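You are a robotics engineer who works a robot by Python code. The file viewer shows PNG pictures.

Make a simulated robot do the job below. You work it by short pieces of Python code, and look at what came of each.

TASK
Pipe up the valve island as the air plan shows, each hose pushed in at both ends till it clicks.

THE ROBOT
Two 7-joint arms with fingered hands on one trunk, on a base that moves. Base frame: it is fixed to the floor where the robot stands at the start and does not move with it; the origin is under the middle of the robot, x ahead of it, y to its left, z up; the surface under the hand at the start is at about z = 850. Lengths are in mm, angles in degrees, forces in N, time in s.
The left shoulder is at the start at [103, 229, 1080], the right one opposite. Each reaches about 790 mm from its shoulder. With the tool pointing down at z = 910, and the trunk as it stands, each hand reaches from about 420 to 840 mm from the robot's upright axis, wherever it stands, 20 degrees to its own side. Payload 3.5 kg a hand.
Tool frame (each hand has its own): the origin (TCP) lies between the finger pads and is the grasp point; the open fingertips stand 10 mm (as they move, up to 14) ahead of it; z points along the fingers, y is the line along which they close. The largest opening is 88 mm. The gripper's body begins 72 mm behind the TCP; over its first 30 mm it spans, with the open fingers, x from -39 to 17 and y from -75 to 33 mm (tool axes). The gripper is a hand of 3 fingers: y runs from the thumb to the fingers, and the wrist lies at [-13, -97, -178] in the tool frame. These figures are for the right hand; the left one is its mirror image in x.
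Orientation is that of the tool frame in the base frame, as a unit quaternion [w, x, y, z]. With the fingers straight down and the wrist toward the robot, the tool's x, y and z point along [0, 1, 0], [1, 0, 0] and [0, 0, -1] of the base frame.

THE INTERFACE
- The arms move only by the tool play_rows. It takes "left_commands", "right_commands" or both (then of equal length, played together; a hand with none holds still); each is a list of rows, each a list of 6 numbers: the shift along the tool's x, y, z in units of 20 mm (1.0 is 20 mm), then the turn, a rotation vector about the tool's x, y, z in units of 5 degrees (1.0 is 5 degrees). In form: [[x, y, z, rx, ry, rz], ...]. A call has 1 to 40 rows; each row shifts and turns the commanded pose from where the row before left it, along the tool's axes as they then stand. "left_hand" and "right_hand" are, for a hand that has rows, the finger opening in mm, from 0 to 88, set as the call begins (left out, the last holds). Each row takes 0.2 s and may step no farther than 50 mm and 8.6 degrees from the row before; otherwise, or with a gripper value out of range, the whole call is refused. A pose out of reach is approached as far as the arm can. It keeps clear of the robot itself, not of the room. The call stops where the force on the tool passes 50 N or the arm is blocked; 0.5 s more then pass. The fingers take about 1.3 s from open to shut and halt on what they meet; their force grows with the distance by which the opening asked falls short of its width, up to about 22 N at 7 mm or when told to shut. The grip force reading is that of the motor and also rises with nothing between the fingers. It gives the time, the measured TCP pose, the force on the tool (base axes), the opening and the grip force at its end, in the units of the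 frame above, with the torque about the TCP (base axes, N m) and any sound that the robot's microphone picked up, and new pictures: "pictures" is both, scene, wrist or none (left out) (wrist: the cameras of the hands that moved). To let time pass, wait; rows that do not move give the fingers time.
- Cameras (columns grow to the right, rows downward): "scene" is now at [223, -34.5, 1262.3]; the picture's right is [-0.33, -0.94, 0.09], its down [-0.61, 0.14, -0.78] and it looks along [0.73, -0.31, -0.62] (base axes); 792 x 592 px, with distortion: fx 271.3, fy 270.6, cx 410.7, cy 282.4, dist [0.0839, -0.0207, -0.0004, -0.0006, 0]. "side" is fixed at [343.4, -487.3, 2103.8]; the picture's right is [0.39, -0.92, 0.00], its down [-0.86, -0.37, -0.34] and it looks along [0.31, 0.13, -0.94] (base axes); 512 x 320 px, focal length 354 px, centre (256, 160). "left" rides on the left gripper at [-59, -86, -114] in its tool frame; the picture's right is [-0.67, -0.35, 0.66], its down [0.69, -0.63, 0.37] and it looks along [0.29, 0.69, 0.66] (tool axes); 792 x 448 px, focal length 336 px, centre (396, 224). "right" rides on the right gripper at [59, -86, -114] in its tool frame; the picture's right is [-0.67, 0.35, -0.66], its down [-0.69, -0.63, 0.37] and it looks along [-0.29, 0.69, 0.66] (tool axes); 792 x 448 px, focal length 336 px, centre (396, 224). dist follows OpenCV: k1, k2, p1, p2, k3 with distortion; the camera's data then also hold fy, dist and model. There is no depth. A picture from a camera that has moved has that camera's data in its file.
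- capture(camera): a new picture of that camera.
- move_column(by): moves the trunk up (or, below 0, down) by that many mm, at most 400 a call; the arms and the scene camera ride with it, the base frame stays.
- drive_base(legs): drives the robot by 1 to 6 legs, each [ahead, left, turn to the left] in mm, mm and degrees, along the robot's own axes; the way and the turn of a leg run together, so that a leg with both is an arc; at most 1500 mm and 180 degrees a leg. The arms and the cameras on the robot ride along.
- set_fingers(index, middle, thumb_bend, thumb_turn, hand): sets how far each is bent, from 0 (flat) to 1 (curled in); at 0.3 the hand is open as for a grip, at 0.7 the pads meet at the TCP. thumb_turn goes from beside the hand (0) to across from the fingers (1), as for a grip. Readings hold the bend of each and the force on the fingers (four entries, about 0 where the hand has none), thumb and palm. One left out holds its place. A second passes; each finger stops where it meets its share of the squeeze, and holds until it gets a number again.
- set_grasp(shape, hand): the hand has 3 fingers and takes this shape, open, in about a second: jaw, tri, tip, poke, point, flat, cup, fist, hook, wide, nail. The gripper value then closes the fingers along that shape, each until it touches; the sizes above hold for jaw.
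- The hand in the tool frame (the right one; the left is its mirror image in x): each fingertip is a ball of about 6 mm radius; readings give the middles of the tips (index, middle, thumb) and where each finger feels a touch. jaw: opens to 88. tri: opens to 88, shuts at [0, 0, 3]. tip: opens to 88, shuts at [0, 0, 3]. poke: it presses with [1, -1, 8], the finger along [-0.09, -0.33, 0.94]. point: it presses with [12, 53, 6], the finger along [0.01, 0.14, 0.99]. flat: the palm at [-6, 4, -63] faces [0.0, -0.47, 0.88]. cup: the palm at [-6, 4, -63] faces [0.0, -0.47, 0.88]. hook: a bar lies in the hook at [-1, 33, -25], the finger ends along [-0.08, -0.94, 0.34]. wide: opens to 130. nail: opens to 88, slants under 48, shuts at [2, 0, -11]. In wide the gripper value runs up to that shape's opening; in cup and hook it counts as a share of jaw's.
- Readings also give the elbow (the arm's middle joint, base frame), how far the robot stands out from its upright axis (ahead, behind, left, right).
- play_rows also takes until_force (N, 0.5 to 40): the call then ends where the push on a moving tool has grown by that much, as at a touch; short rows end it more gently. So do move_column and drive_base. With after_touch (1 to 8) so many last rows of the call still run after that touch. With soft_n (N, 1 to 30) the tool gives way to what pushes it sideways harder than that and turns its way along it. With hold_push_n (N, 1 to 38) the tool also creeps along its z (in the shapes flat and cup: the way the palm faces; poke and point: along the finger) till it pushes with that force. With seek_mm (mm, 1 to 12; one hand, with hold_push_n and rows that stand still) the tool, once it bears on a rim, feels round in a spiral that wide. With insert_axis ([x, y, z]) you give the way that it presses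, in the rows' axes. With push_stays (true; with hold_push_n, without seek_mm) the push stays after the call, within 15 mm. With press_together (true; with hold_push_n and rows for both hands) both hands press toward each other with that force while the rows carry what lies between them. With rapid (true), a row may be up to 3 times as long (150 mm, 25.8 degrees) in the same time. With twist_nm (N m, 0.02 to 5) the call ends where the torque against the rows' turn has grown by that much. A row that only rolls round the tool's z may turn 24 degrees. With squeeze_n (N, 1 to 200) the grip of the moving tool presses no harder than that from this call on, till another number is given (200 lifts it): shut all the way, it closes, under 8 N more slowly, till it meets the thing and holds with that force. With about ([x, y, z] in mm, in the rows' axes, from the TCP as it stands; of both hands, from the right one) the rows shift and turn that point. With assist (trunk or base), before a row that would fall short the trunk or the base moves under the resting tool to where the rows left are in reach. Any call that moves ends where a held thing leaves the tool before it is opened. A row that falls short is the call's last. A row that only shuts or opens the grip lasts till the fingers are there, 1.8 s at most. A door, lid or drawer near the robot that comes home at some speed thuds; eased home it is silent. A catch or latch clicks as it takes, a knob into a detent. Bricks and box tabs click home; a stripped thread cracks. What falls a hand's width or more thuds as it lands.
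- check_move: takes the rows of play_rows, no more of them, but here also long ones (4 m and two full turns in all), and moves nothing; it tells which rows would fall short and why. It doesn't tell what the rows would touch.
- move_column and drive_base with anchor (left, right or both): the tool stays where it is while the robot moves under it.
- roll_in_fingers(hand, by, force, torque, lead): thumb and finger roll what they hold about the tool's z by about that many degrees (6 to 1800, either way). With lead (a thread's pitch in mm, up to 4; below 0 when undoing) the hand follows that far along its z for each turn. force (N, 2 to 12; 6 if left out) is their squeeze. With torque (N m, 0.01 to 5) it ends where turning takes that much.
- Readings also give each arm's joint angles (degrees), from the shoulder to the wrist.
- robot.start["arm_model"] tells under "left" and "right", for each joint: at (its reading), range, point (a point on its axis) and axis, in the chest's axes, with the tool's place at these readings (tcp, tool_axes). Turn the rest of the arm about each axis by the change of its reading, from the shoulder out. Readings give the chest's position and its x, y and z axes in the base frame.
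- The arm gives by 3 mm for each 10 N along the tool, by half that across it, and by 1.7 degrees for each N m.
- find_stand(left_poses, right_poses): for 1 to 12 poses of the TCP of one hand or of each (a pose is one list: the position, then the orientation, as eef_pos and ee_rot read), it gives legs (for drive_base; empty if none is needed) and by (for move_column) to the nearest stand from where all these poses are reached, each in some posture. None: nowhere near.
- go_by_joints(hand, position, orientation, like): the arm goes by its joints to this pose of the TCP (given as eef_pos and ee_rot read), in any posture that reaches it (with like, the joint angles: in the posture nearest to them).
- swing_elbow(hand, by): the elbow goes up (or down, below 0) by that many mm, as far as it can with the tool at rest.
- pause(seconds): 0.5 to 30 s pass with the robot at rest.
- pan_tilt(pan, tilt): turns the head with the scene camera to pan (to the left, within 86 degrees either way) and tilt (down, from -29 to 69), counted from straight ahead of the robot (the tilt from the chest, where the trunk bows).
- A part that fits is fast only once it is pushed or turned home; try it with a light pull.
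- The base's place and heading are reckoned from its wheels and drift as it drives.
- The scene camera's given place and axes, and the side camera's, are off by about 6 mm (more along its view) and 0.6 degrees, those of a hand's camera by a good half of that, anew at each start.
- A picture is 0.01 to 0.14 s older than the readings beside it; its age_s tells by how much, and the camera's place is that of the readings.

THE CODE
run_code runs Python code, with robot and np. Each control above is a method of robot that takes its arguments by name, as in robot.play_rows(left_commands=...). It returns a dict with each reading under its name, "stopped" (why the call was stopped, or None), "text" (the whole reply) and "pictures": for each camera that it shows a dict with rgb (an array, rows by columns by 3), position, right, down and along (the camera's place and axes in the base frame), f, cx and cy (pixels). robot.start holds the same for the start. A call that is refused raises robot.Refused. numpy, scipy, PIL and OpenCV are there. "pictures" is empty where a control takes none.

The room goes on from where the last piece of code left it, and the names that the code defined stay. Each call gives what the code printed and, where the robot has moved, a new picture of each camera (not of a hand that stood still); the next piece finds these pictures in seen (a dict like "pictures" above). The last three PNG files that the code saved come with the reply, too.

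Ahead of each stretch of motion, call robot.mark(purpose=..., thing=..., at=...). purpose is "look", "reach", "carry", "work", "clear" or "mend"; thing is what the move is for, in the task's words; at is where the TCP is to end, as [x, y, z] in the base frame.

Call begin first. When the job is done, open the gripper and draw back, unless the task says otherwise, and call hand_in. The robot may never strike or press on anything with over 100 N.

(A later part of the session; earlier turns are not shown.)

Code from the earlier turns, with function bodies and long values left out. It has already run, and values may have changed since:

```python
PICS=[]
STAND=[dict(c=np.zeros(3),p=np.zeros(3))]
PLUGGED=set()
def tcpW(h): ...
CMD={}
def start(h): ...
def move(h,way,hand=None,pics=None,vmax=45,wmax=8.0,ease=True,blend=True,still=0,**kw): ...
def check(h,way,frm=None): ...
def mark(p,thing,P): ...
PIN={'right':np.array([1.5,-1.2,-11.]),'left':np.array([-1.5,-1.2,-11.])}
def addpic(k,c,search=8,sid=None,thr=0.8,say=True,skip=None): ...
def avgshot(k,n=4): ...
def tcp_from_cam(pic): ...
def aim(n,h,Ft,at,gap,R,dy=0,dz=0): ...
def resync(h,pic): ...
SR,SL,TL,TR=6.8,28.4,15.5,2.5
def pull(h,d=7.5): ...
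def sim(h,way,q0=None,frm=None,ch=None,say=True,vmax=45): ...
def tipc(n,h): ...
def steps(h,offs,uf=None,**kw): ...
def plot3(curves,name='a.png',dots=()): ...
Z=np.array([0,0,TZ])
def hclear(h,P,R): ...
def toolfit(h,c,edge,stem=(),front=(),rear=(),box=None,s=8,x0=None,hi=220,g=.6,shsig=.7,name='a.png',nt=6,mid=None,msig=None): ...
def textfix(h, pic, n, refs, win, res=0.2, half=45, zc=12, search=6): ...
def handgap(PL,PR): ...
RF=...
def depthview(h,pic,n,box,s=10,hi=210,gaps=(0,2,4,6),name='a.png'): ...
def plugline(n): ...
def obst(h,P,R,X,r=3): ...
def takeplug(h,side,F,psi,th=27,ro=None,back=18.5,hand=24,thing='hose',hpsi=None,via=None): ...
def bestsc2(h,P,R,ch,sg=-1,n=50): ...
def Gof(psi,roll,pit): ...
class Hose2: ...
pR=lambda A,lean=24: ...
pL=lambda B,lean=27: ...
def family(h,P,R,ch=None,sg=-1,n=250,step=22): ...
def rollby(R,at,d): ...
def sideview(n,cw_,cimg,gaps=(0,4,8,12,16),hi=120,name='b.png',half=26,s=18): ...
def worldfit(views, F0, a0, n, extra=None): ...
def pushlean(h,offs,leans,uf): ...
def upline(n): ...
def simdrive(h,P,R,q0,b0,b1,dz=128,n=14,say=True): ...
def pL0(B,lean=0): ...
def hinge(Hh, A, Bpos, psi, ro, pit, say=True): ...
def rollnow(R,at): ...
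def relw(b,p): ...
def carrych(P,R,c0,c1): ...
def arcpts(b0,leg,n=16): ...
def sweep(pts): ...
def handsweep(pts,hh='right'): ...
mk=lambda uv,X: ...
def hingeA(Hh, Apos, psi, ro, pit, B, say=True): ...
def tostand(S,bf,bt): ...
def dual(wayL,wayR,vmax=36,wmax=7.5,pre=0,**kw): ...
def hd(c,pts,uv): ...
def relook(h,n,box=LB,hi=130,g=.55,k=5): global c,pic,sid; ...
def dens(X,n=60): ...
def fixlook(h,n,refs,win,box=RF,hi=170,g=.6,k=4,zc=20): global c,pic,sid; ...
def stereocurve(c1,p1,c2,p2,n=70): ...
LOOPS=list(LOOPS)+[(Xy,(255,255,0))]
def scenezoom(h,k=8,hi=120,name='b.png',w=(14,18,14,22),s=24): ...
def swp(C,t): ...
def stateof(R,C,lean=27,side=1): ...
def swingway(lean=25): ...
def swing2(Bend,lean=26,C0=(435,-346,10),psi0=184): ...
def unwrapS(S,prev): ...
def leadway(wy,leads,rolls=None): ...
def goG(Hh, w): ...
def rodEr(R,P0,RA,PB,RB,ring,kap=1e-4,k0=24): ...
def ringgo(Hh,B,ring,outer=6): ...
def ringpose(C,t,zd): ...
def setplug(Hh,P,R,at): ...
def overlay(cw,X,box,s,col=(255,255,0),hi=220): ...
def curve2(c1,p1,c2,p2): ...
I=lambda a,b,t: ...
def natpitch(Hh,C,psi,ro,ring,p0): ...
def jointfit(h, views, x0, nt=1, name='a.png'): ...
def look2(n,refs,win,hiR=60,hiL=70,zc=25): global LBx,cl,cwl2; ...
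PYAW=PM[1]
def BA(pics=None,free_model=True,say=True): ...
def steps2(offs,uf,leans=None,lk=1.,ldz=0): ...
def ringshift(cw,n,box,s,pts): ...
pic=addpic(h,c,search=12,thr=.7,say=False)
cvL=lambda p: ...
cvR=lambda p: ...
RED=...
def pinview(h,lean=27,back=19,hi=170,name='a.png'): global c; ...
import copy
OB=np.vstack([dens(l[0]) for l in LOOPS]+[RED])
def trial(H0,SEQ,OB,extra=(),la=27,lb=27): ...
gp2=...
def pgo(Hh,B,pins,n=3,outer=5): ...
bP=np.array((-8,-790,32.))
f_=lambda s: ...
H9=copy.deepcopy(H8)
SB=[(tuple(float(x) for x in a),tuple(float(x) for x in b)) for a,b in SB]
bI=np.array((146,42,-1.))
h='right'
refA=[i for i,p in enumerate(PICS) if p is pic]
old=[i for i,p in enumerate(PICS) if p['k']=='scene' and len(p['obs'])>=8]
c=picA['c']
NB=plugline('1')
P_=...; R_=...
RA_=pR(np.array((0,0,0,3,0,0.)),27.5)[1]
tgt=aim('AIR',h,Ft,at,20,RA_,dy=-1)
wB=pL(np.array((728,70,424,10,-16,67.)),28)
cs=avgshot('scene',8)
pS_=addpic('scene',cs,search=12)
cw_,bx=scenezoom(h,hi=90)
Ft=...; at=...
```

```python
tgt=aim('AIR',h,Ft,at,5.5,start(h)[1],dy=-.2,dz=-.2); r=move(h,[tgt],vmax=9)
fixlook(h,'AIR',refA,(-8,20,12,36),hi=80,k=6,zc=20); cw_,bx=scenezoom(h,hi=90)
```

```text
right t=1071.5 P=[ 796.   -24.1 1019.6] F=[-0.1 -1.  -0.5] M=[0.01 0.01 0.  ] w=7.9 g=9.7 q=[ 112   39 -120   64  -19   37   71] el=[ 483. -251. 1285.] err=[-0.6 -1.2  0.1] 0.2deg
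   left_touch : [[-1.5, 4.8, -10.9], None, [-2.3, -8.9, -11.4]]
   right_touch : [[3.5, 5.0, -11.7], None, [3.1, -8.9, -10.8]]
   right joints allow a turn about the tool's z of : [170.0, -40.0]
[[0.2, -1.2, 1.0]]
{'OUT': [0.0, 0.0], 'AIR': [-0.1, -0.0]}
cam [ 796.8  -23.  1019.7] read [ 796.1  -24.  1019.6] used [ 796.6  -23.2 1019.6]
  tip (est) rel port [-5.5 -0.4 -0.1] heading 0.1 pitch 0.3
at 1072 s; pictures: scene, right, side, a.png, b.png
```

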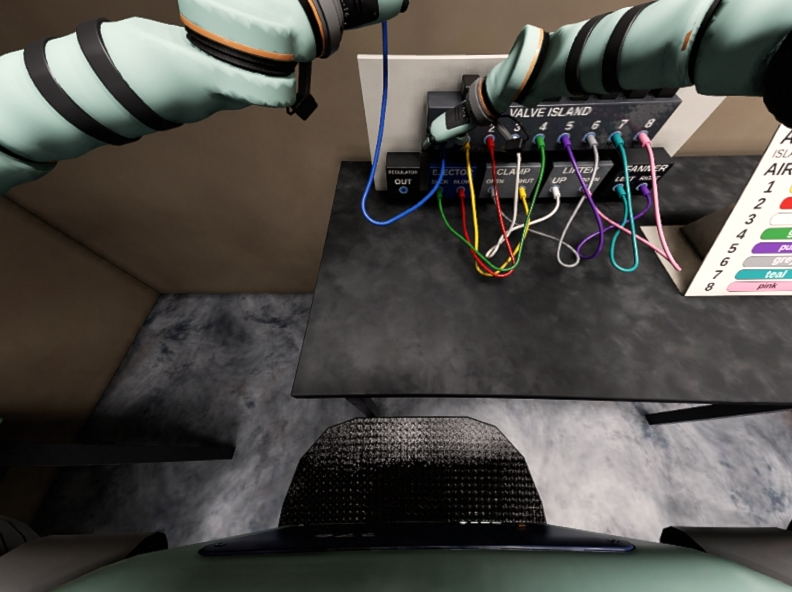

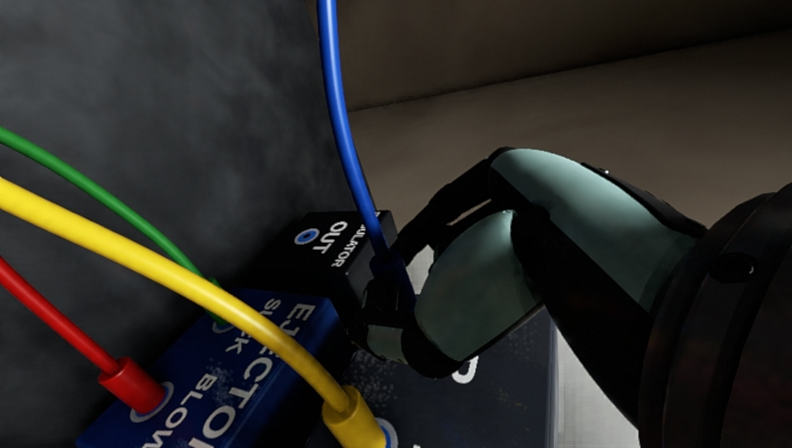

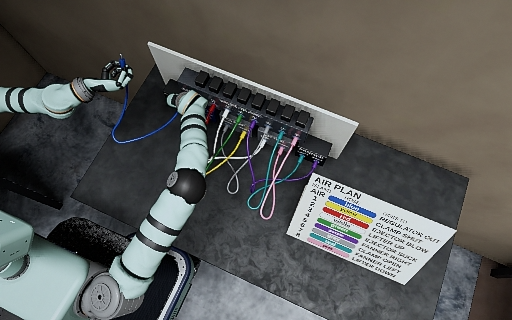

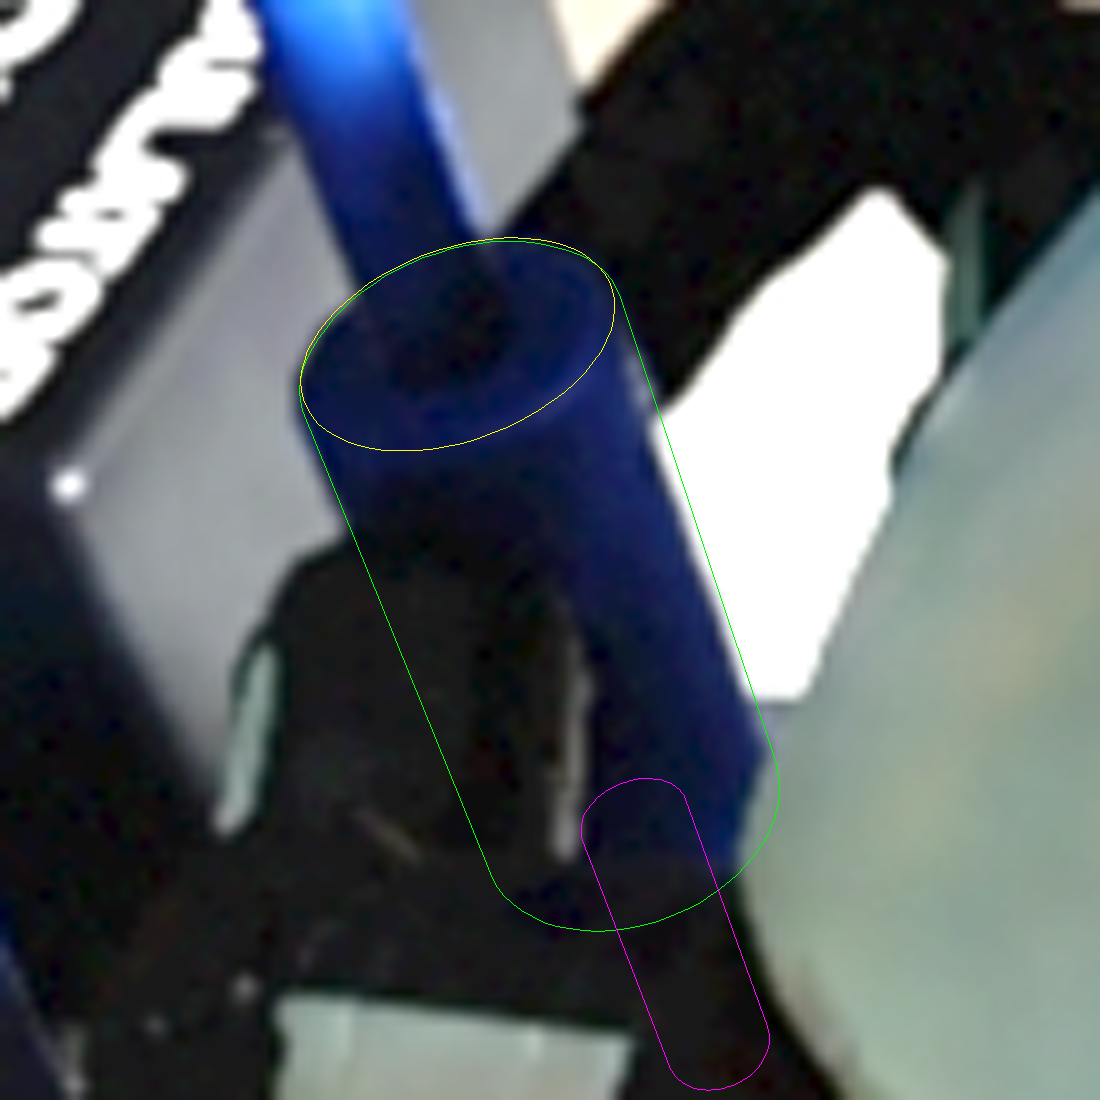

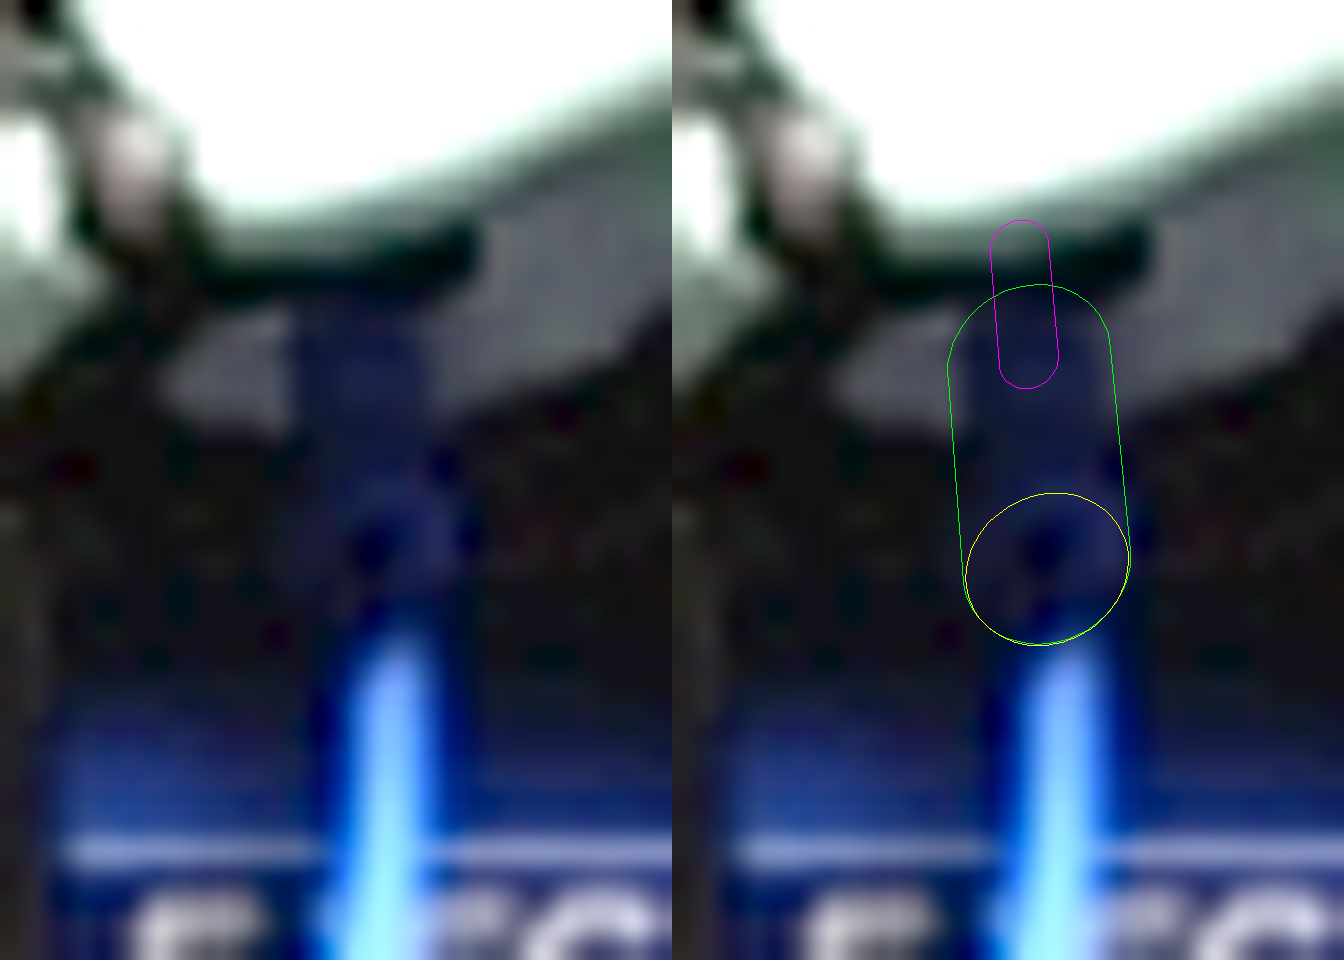

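```python
mark('work','blue hose plug into AIR',aim('AIR',h,Ft,at,-TL,RA_)[0])
r=steps(h,[(2.5,.3,.1),(5,.4,.1),(7,.4,.1),(9,.4,.1),(11,.4,.1)],uf=5.5); print(r['stopped']); tipc('AIR',h)
fixlook(h,'AIR',refA,(-8,20,12,36),hi=80,k=4,zc=20)
```

```text
right t=1072.9 P=[ 805.8  -24.7 1021. ] F=[-2.4  0.4  0.1] M=[-0.02  0.01 -0.04] w=8.0 g=9.5 q=[ 110   37 -119   59  -19   40   69] el=[ 489. -242. 1277.] err=[-1.8 -1.8  1.3] 0.2deg
   left_touch : [[-1.9, 4.6, -10.7], None, [-2.0, -9.1, -10.6]]
   right_touch : [[2.8, 4.0, -9.9], None, [3.0, -8.9, -11.7]]
   right joints allow a turn about the tool's z of : [180.0, -30.0]
  tips [[3.3, 7.4, -10.7], [-7.3, -1.2, -50.0], [2.7, -12.6, -11.1]] ff [9.2, 0.0, 0.0, 0.0, 9.0, 0.1] touch [[2.8, 4.0, -9.9], None, [3.0, -8.9, -11.7]]
None
  tip (est) rel port [ 5.5 -0.   0. ] heading 0.1 pitch 0.3
[[6.0, 4.8, 0.86]]
{'OUT': [-0.2, -0.8], 'AIR': [0.4, 3.3]}
cam [ 809.   -17.4 1013.8] read [ 806.3  -23.6 1021. ] used [ 808.1  -20.1 1016.7]
  tip (est) rel port [ 5.9  2.8 -2.9] heading -0.1 pitch 0.3
at 1073 s; pictures: scene, right, side, a.png
```

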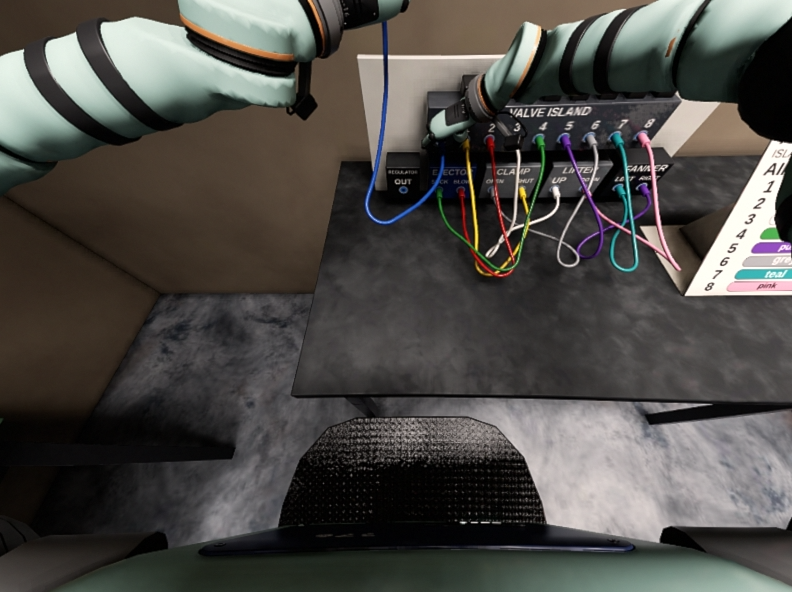

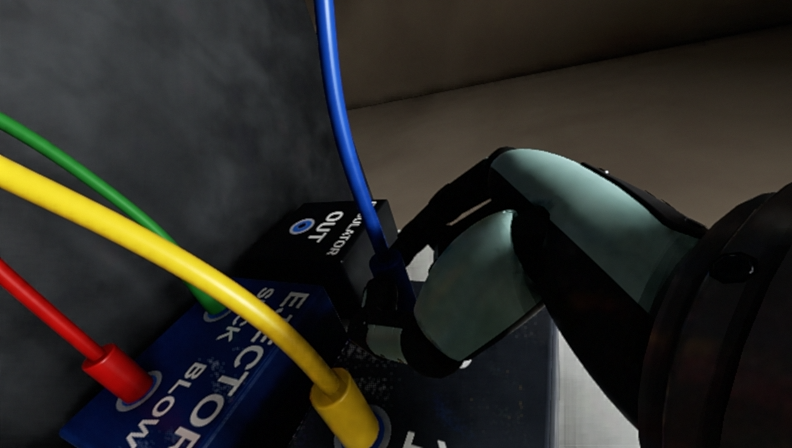

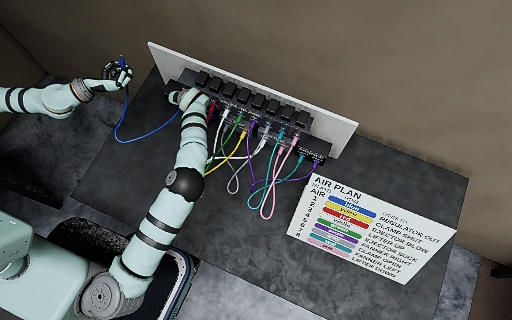

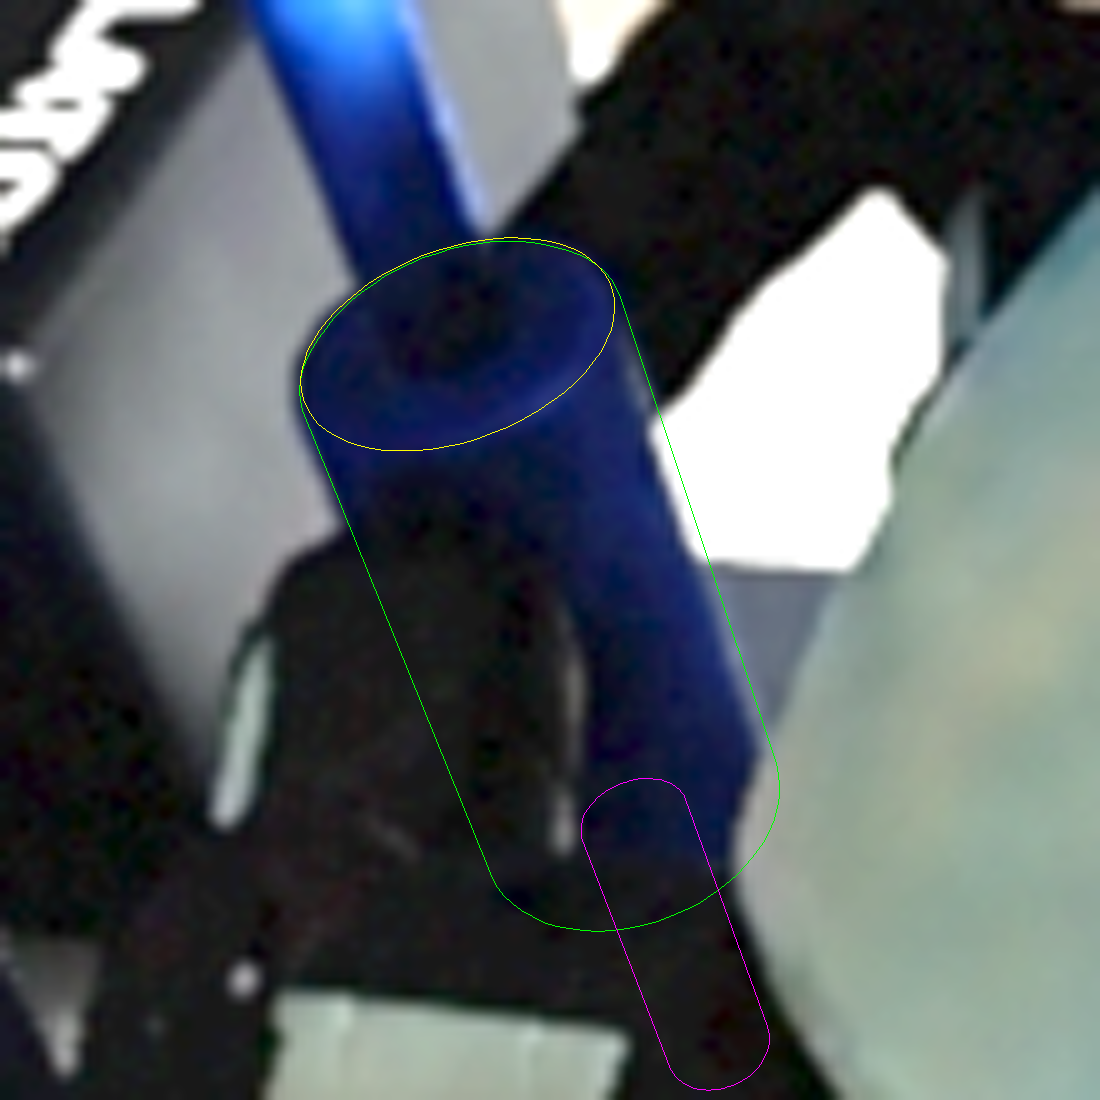

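```python
pic['obs'].pop('AIR'); pic['e']=np.zeros(6); BA([p for p in PICS if p['s']==len(STAND)-1],free_model=False); CMD[h]=(np.array([807.6,-23.,1019.9]),start(h)[1]); tipc('AIR',h)
r=pushlean(h,[(3,0,0),(6,0,.1),(9,0,.2),(12,0,.3),(14.5,0,.3),(17,0,.3),(19,0,.3)],[.3,.6,1,1.4,1.7,2,2],18); print(r['stopped'])
fixlook(h,'AIR',None,None,hi=80,k=4); depthview(h,pic,'AIR',RF,hi=80)
```

```text
rms 0.29 panel [ 827.05   -1.04 1027.82  902.8 ] +- [0. 0. 0. 0.] pitch -49.97 stand [15.19  6.11 -2.32] +- [0.5  1.22 0.1 ]
  tip (est) rel port [ 5.4 -0.2  0.3] heading -0.1 pitch 0.3
right t=1074.7 P=[ 821.2  -23.4 1019.8] F=[-12.3   1.4  -2.3] M=[-0.02 -0.13  0.01] w=8.6 g=22.4 q=[ 108   34 -118   53  -20   42   66] el=[ 495. -230. 1265.] err=[-5.7 -0.1 -0.6] 0.3deg
   left_touch : [[-2.1, 5.0, -11.5], None, [-2.4, -9.0, -10.4]]
   right_touch : [[1.1, 5.3, -9.5], None, [3.7, -8.3, -10.8]]
   right joints allow a turn about the tool's z of : [180.0, -20.0]
   heard : snap
  tips [[3.3, 7.4, -10.7], [-7.3, -1.2, -50.0], [4.8, -12.3, -11.9]] ff [21.2, 0.0, 0.1, 0.0, 20.8, 0.0] touch [[1.1, 5.3, -9.5], None, [3.7, -8.3, -10.8]]
None
{'OUT': [0.0, 0.0]}
cam [ 823.   -21.9 1019.5] read [ 820.9  -23.4 1019.8] used [ 823.6  -22.6 1019.8]
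  tip (est) rel port [21.1  0.7  1.1] heading 0.2 pitch 2.2
at 1075 s; pictures: scene, right, side, a.png
```

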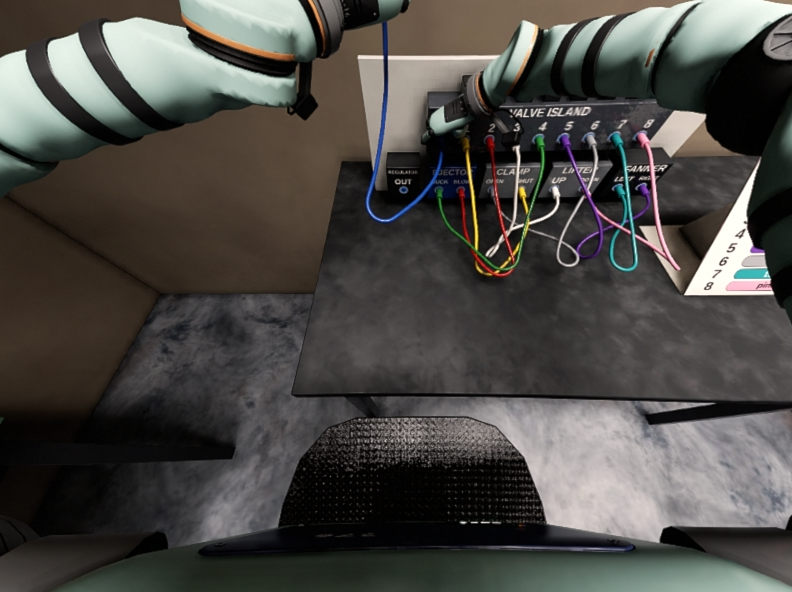

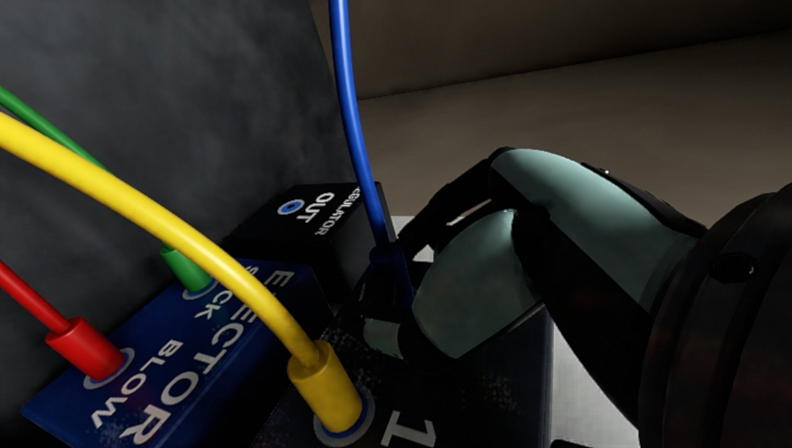

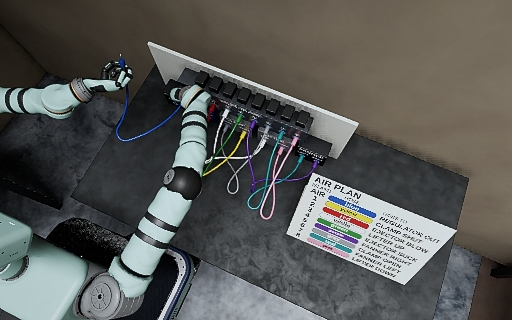

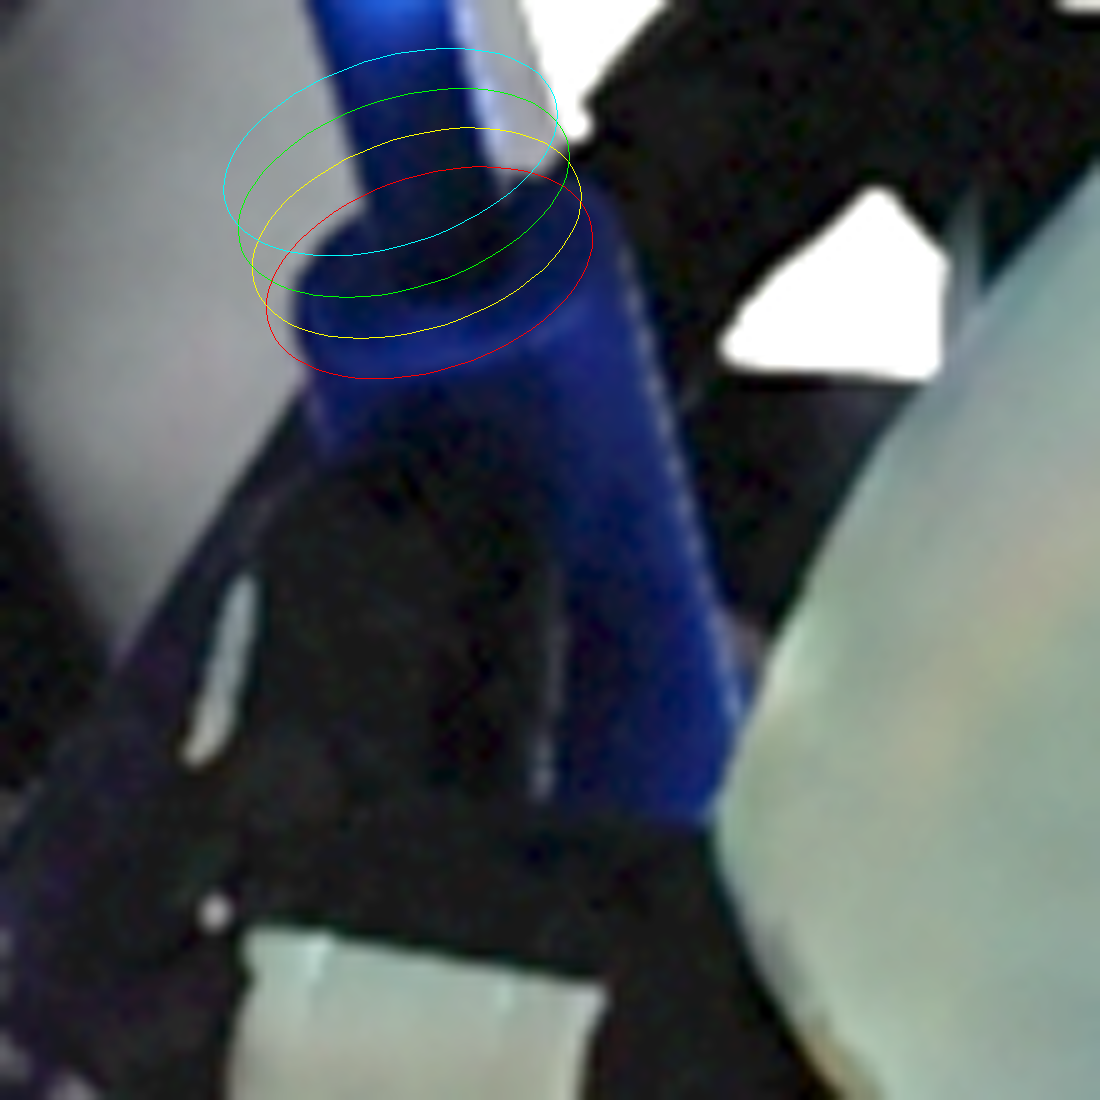

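```python
mark('work','blue hose plug in AIR, light pull',start(h)[0]-[12,0,0])
r=pull(h,12); fixlook(h,'AIR',None,None,hi=80,k=4); depthview(h,pic,'AIR',RF,hi=80)
```

```text
right t=1075.9 P=[ 817.1  -25.4 1018.7] F=[ 6.9 -1.1 -1.9] M=[ 0.01  0.09 -0.11] w=6.3 g=21.6 q=[ 110   37 -119   58  -20   39   68] el=[ 492. -241. 1271.] err=[ 5.5 -3.1 -1.1] 0.2deg
   left_touch : [[-1.7, 5.2, -11.1], None, [-2.7, -8.4, -11.5]]
   right_touch : [[2.4, 4.7, -9.3], None, [0.8, -8.2, -8.6]]
   right joints allow a turn about the tool's z of : [180.0, -30.0]
  tips [[2.7, 9.7, -10.1], [-7.3, -1.2, -50.0], [2.0, -11.0, -12.1]] ff [16.4, 0.0, 0.0, 0.0, 19.3, 0.0] touch [[2.4, 4.7, -9.3], None, [0.8, -8.2, -8.6]]
{'OUT': [0.0, 0.0]}
cam [ 818.9  -24.7 1019.3] read [ 816.7  -25.7 1018.7] used [ 816.6  -24.3 1019.3]
  tip (est) rel port [14.2 -1.2  0.5] heading 0.1 pitch 2.2
at 1076 s; pictures: scene, right, side, a.png
```

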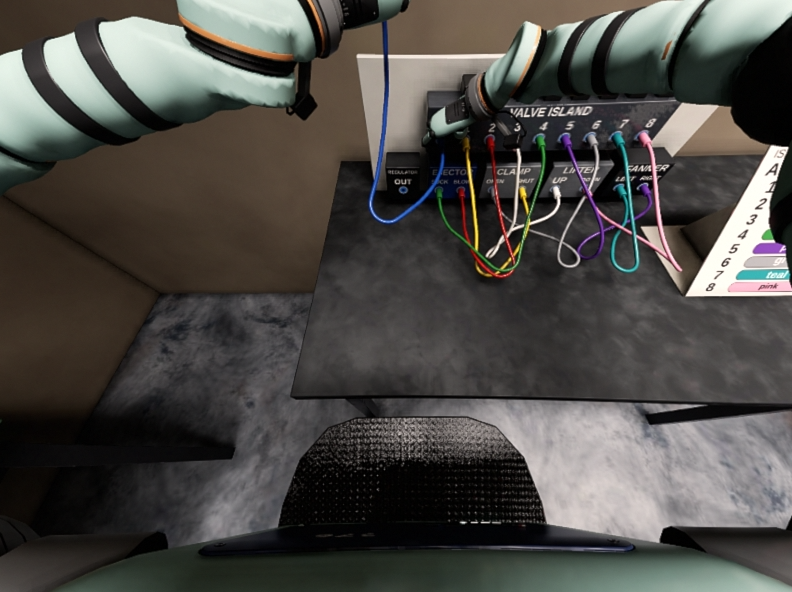

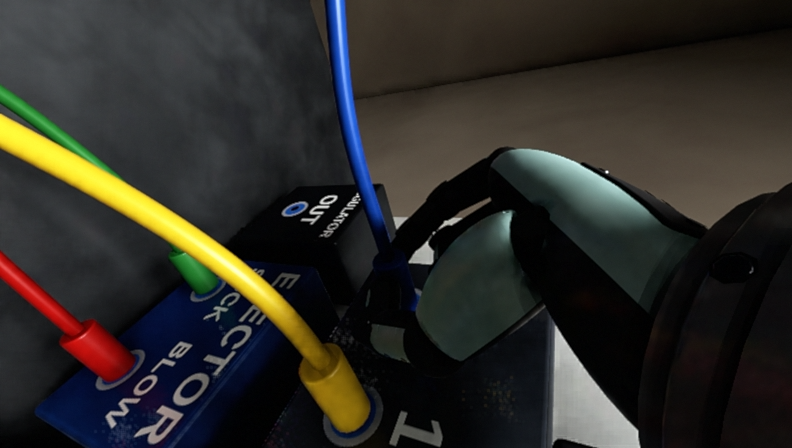

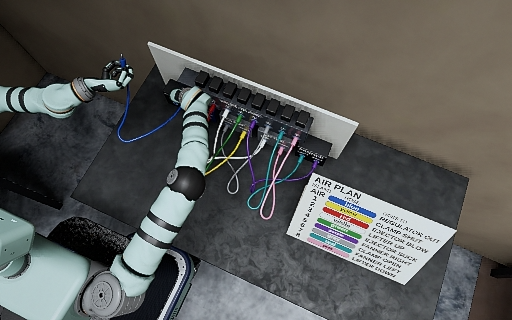

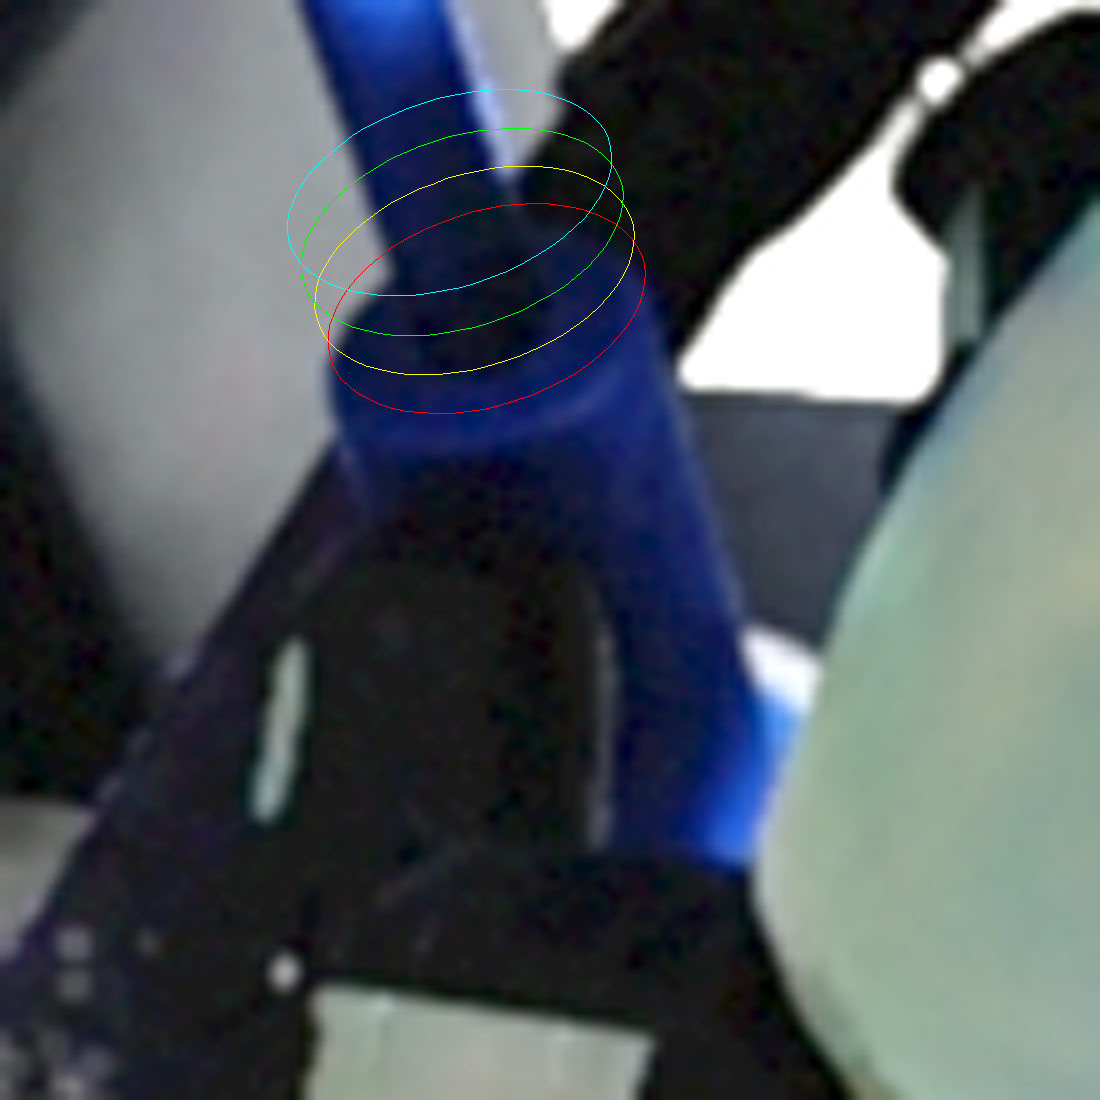

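```python
PLUGGED.add('AIR'); AA=np.array((811,-25,177,-1,0,0.)); Bc=stateof(start('left')[1],start('left')[0]+start('left')[1]@PIN['left']-Z,28,-1); print(Bc.round())
H10=copy.deepcopy(H9)
for a,b in SB: H10.go(a,b)
a1,b1=tostand(SB[-1][0],bP,bI),tostand(SB[-1][1],bP,bI)
for t in np.linspace(0,1,5)[1:]: H10.go(np.array(SB[-1][0])*(1-t)+a1*t,np.array(SB[-1][1])*(1-t)+b1*t)
print(H10.go(AA,Bc))
GREEN=dens(np.array([(798,-225,177)]+gp2[:10]+[(650,-95,45),(700,-60,45),(750,-40,50),(802,-33,52)],float)+Z); OB2=np.vstack([OB,GREEN])
DS=[(735,78,310,8,-16,69),(745,80,200,6,-14,60),(756,72,115,4,-10,42),(766,62,72,2,-5,22),(780,55,53,0,0,4),(795,54,52,0,0,2)]
Hh=copy.deepcopy(H10); cur=[(H10.X.copy(),(0,160,255))]
for b in DS:
    print(b,Hh.go(AA,b),'loop gap',np.linalg.norm(Hh.X[:,None]-OB2[None],axis=2).min().round(),'hand-hose',obst('left',*pL(np.array(b,float),28),Hh.X[:18]),'panel',hclear('left',*pL(np.array(b,float),28)).min()); cur.append((Hh.X.copy(),(0,160,255)))
plot3([(dens(l[0]),l[1]) for l in LOOPS]+[(RED,(255,0,0)),(GREEN,(0,255,0))]+cur)
wLd=[pL(np.array(b,float),28) for b in DS]+[pL(np.array((822,54,52,0,0,2.)),29)]; sim('left',wLd); print(check('left',wLd))
```

```text
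[728.  70. 424.  10. -16.  67.]
mA [  4.   2. -11.] mB [ 1. -0. -5.] apex [587.  94. 201.] zmin 177
(735, 78, 310, 8, -16, 69) mA [  1. -18. -11.] mB [-1.  0. -3.] apex [617.  87.  71.] zmin 69 loop gap 51.0 hand-hose 149.0 panel 145.0
(745, 80, 200, 6, -14, 60) mA [ -2. -37.  -0.] mB [ 0. -4.  9.] apex [624. -32.   4.] zmin 1 loop gap 40.0 hand-hose 82.0 panel 116.0
(756, 72, 115, 4, -10, 42) mA [ -1. -42.  11.] mB [-1. -5. 14.] apex [ 629. -100.   13.] zmin 2 loop gap 2.0 hand-hose 64.0 panel 89.0
(766, 62, 72, 2, -5, 22) mA [ -1. -38.  13.] mB [-2. -2. 14.] apex [ 610. -109.   36.] zmin 26 loop gap 3.0 hand-hose 68.0 panel 74.0
(780, 55, 53, 0, 0, 4) mA [ -0. -33.  11.] mB [-3. -2. 12.] apex [589. -93.  55.] zmin 46 loop gap 7.0 hand-hose 65.0 panel 52.0
(795, 54, 52, 0, 0, 2) mA [ -1. -34.   8.] mB [-3. -3. 10.] apex [587. -78.  51.] zmin 46 loop gap 7.0 hand-hose 66.0 panel 36.0
0 q [ 56  42 -39 109  11 -26 -26] minscore 33 lim 33 arm 200 hand 145 body 235
1 q [ 42  30 -32 101  32 -22 -59] minscore 37 lim 37 arm 113 hand 114 body 205
2 q [ 44  28 -37  92  41 -29 -53] minscore 47 lim 47 arm 90 hand 64 body 180
3 q [ 66  38 -66  82  53 -26 -26] minscore 54 lim 54 arm 119 hand 65 body 235
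4 q [ 87  32 -93  63 116 -25 -57] minscore 43 lim 43 arm 172 hand 52 body 246
5 q [ 86  29 -90  54 126 -32 -65] minscore 34 lim 34 arm 171 hand 36 body 239
6 q [ 86  22 -90  39 139 -36 -78] minscore 19 lim 19 arm 154 hand 10 body 225
('every row is in reach', 14)
at 1076 s; pictures: scene, side, a.png
```

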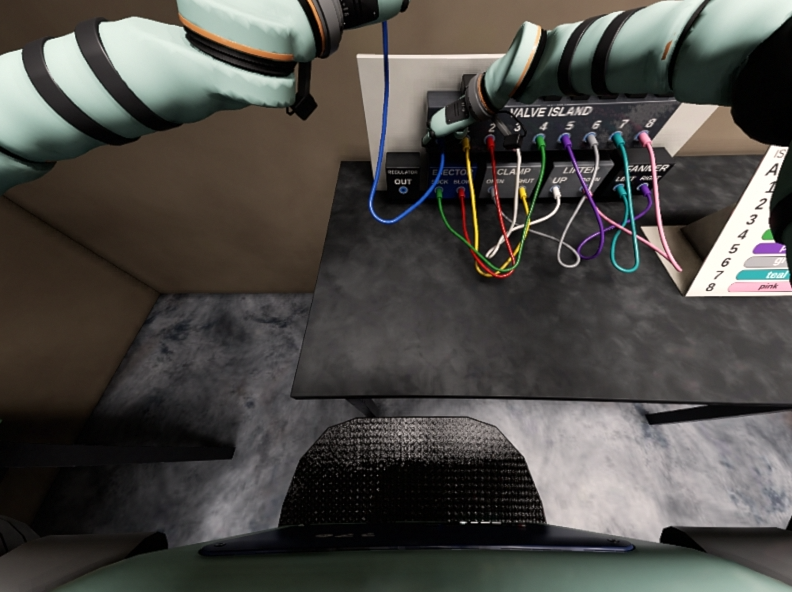

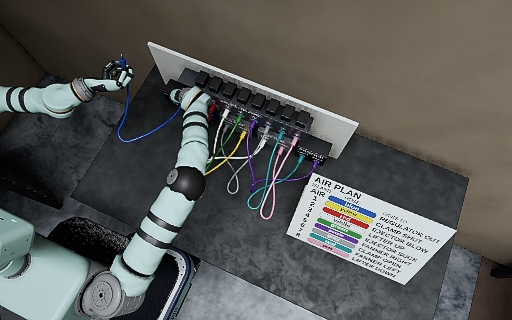

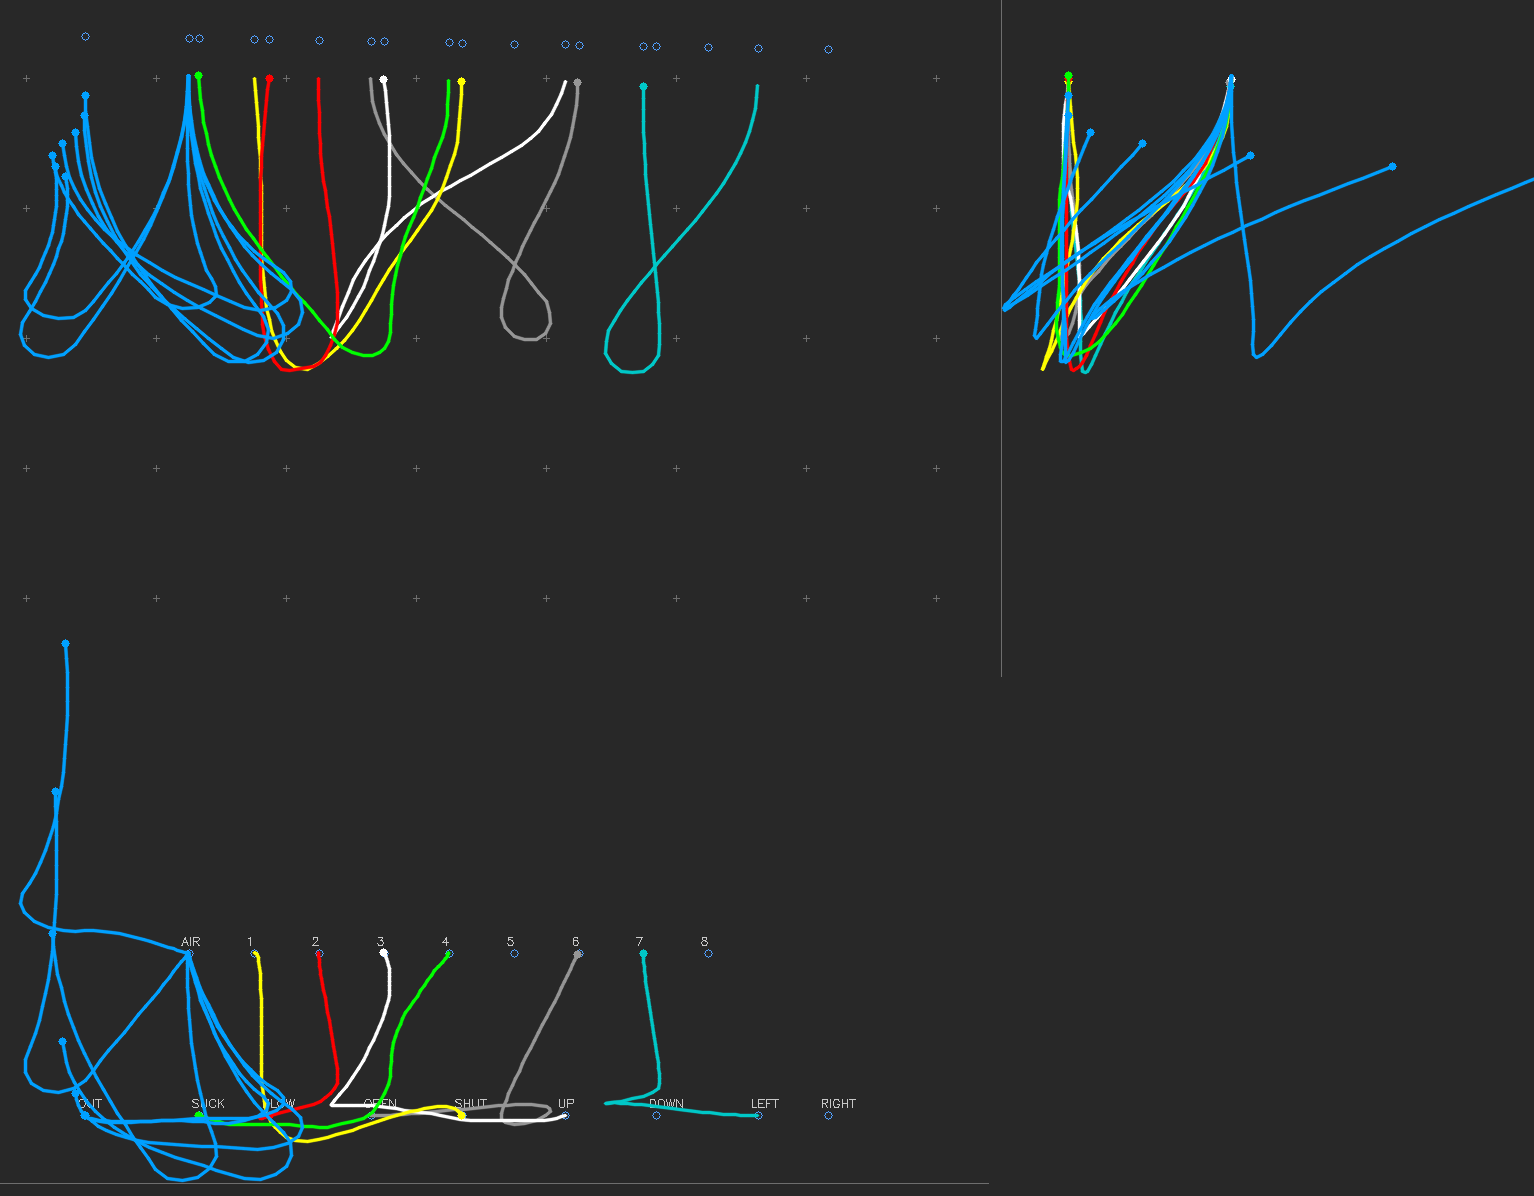

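```python
DS=[(755,76,310,8,-16,66),(775,80,200,6,-12,56),(783,74,118,4,-6,40),(785,62,72,2,0,24),(785,55,53,0,3,8),(785,54,52,0,3,1)]
Hh=copy.deepcopy(H10)
for b in DS: print(b,Hh.go(AA,b),'panel',hclear('left',*pL(np.array(b,float),28)).min(),'tip x',round(b[0]+34.5*np.cos(np.radians(b[5]))))
Hh=copy.deepcopy(H10); Hh.go(AA,DS[0]); Hh.go(AA,(768,78,238,7,-14,60)); print((Hh.X[22]-Z).round()); pins=[(22,Hh.X[22].copy(),(3e-7,np.array([1,1,0.])))]; cur=[]
for b in DS[1:]: print(b,pgo(Hh,b,pins)); cur.append((Hh.X.copy(),(0,160,255)))
plot3([(GREEN,(0,255,0))]+cur)
wLd=[pL(np.array(b,float),28) for b in DS]+[pL(np.array((822,54,52,0,3,2.)),29)]; sim('left',wLd); print(check('left',wLd))
```

```text
(755, 76, 310, 8, -16, 66) mA [  1. -17. -12.] mB [-1.  1. -5.] apex [625.  99.  78.] zmin 76 panel 129.0 tip x 769
(775, 80, 200, 6, -12, 56) mA [ -2. -36.  -4.] mB [-0. -3.  7.] apex [627.  -5.   3.] zmin 2 panel 87.0 tip x 794
(783, 74, 118, 4, -6, 40) mA [ -2. -42.   7.] mB [-1. -2. 12.] apex [621. -77.  10.] zmin 2 panel 65.0 tip x 809
(785, 62, 72, 2, 0, 24) mA [ -1. -39.  11.] mB [-3.  0. 13.] apex [607. -94.  31.] zmin 22 panel 56.0 tip x 817
(785, 55, 53, 0, 3, 8) mA [ -1. -35.  10.] mB [-4. -0. 12.] apex [591. -90.  51.] zmin 41 panel 49.0 tip x 819
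(785, 54, 52, 0, 3, 1) mA [ -0. -33.  10.] mB [-3. -2. 11.] apex [587. -87.  56.] zmin 49 panel 46.0 tip x 819
[645.  40.   6.]
(775, 80, 200, 6, -12, 56) mB [-0. -3.  5.] apex [627.  -2.   3.] zmin 5
(783, 74, 118, 4, -6, 40) mB [-2. -2.  7.] apex [617. -68.  11.] zmin 3
(785, 62, 72, 2, 0, 24) mB [-3.  0.  7.] apex [595. -80.  39.] zmin 29
(785, 55, 53, 0, 3, 8) mB [-3.  0.  6.] apex [579. -72.  62.] zmin 43
(785, 54, 52, 0, 3, 1) mB [-3. -1.  5.] apex [576. -70.  67.] zmin 50
0 q [ 59  42 -41 104  15 -25 -26] minscore 35 lim 35 arm 210 hand 129 body 240
1 q [ 47  29 -32  95  36 -24 -58] minscore 43 lim 43 arm 123 hand 87 body 216
2 q [ 53  32 -45  87  35 -28 -38] minscore 53 lim 53 arm 121 hand 65 body 221
3 q [ 72  36 -73  78  48 -27 -18] minscore 58 lim 58 arm 146 hand 56 body 251
4 q [ 85  32 -89  65  98 -27 -46] minscore 45 lim 45 arm 177 hand 49 body 246
5 q [ 87  29 -91  58 119 -33 -57] minscore 38 lim 38 arm 176 hand 46 body 240
6 q [ 87  21 -89  39 133 -38 -73] minscore 19 lim 19 arm 153 hand 10 body 223
('every row is in reach', 14)
at 1076 s; pictures: scene, side, a.png
```

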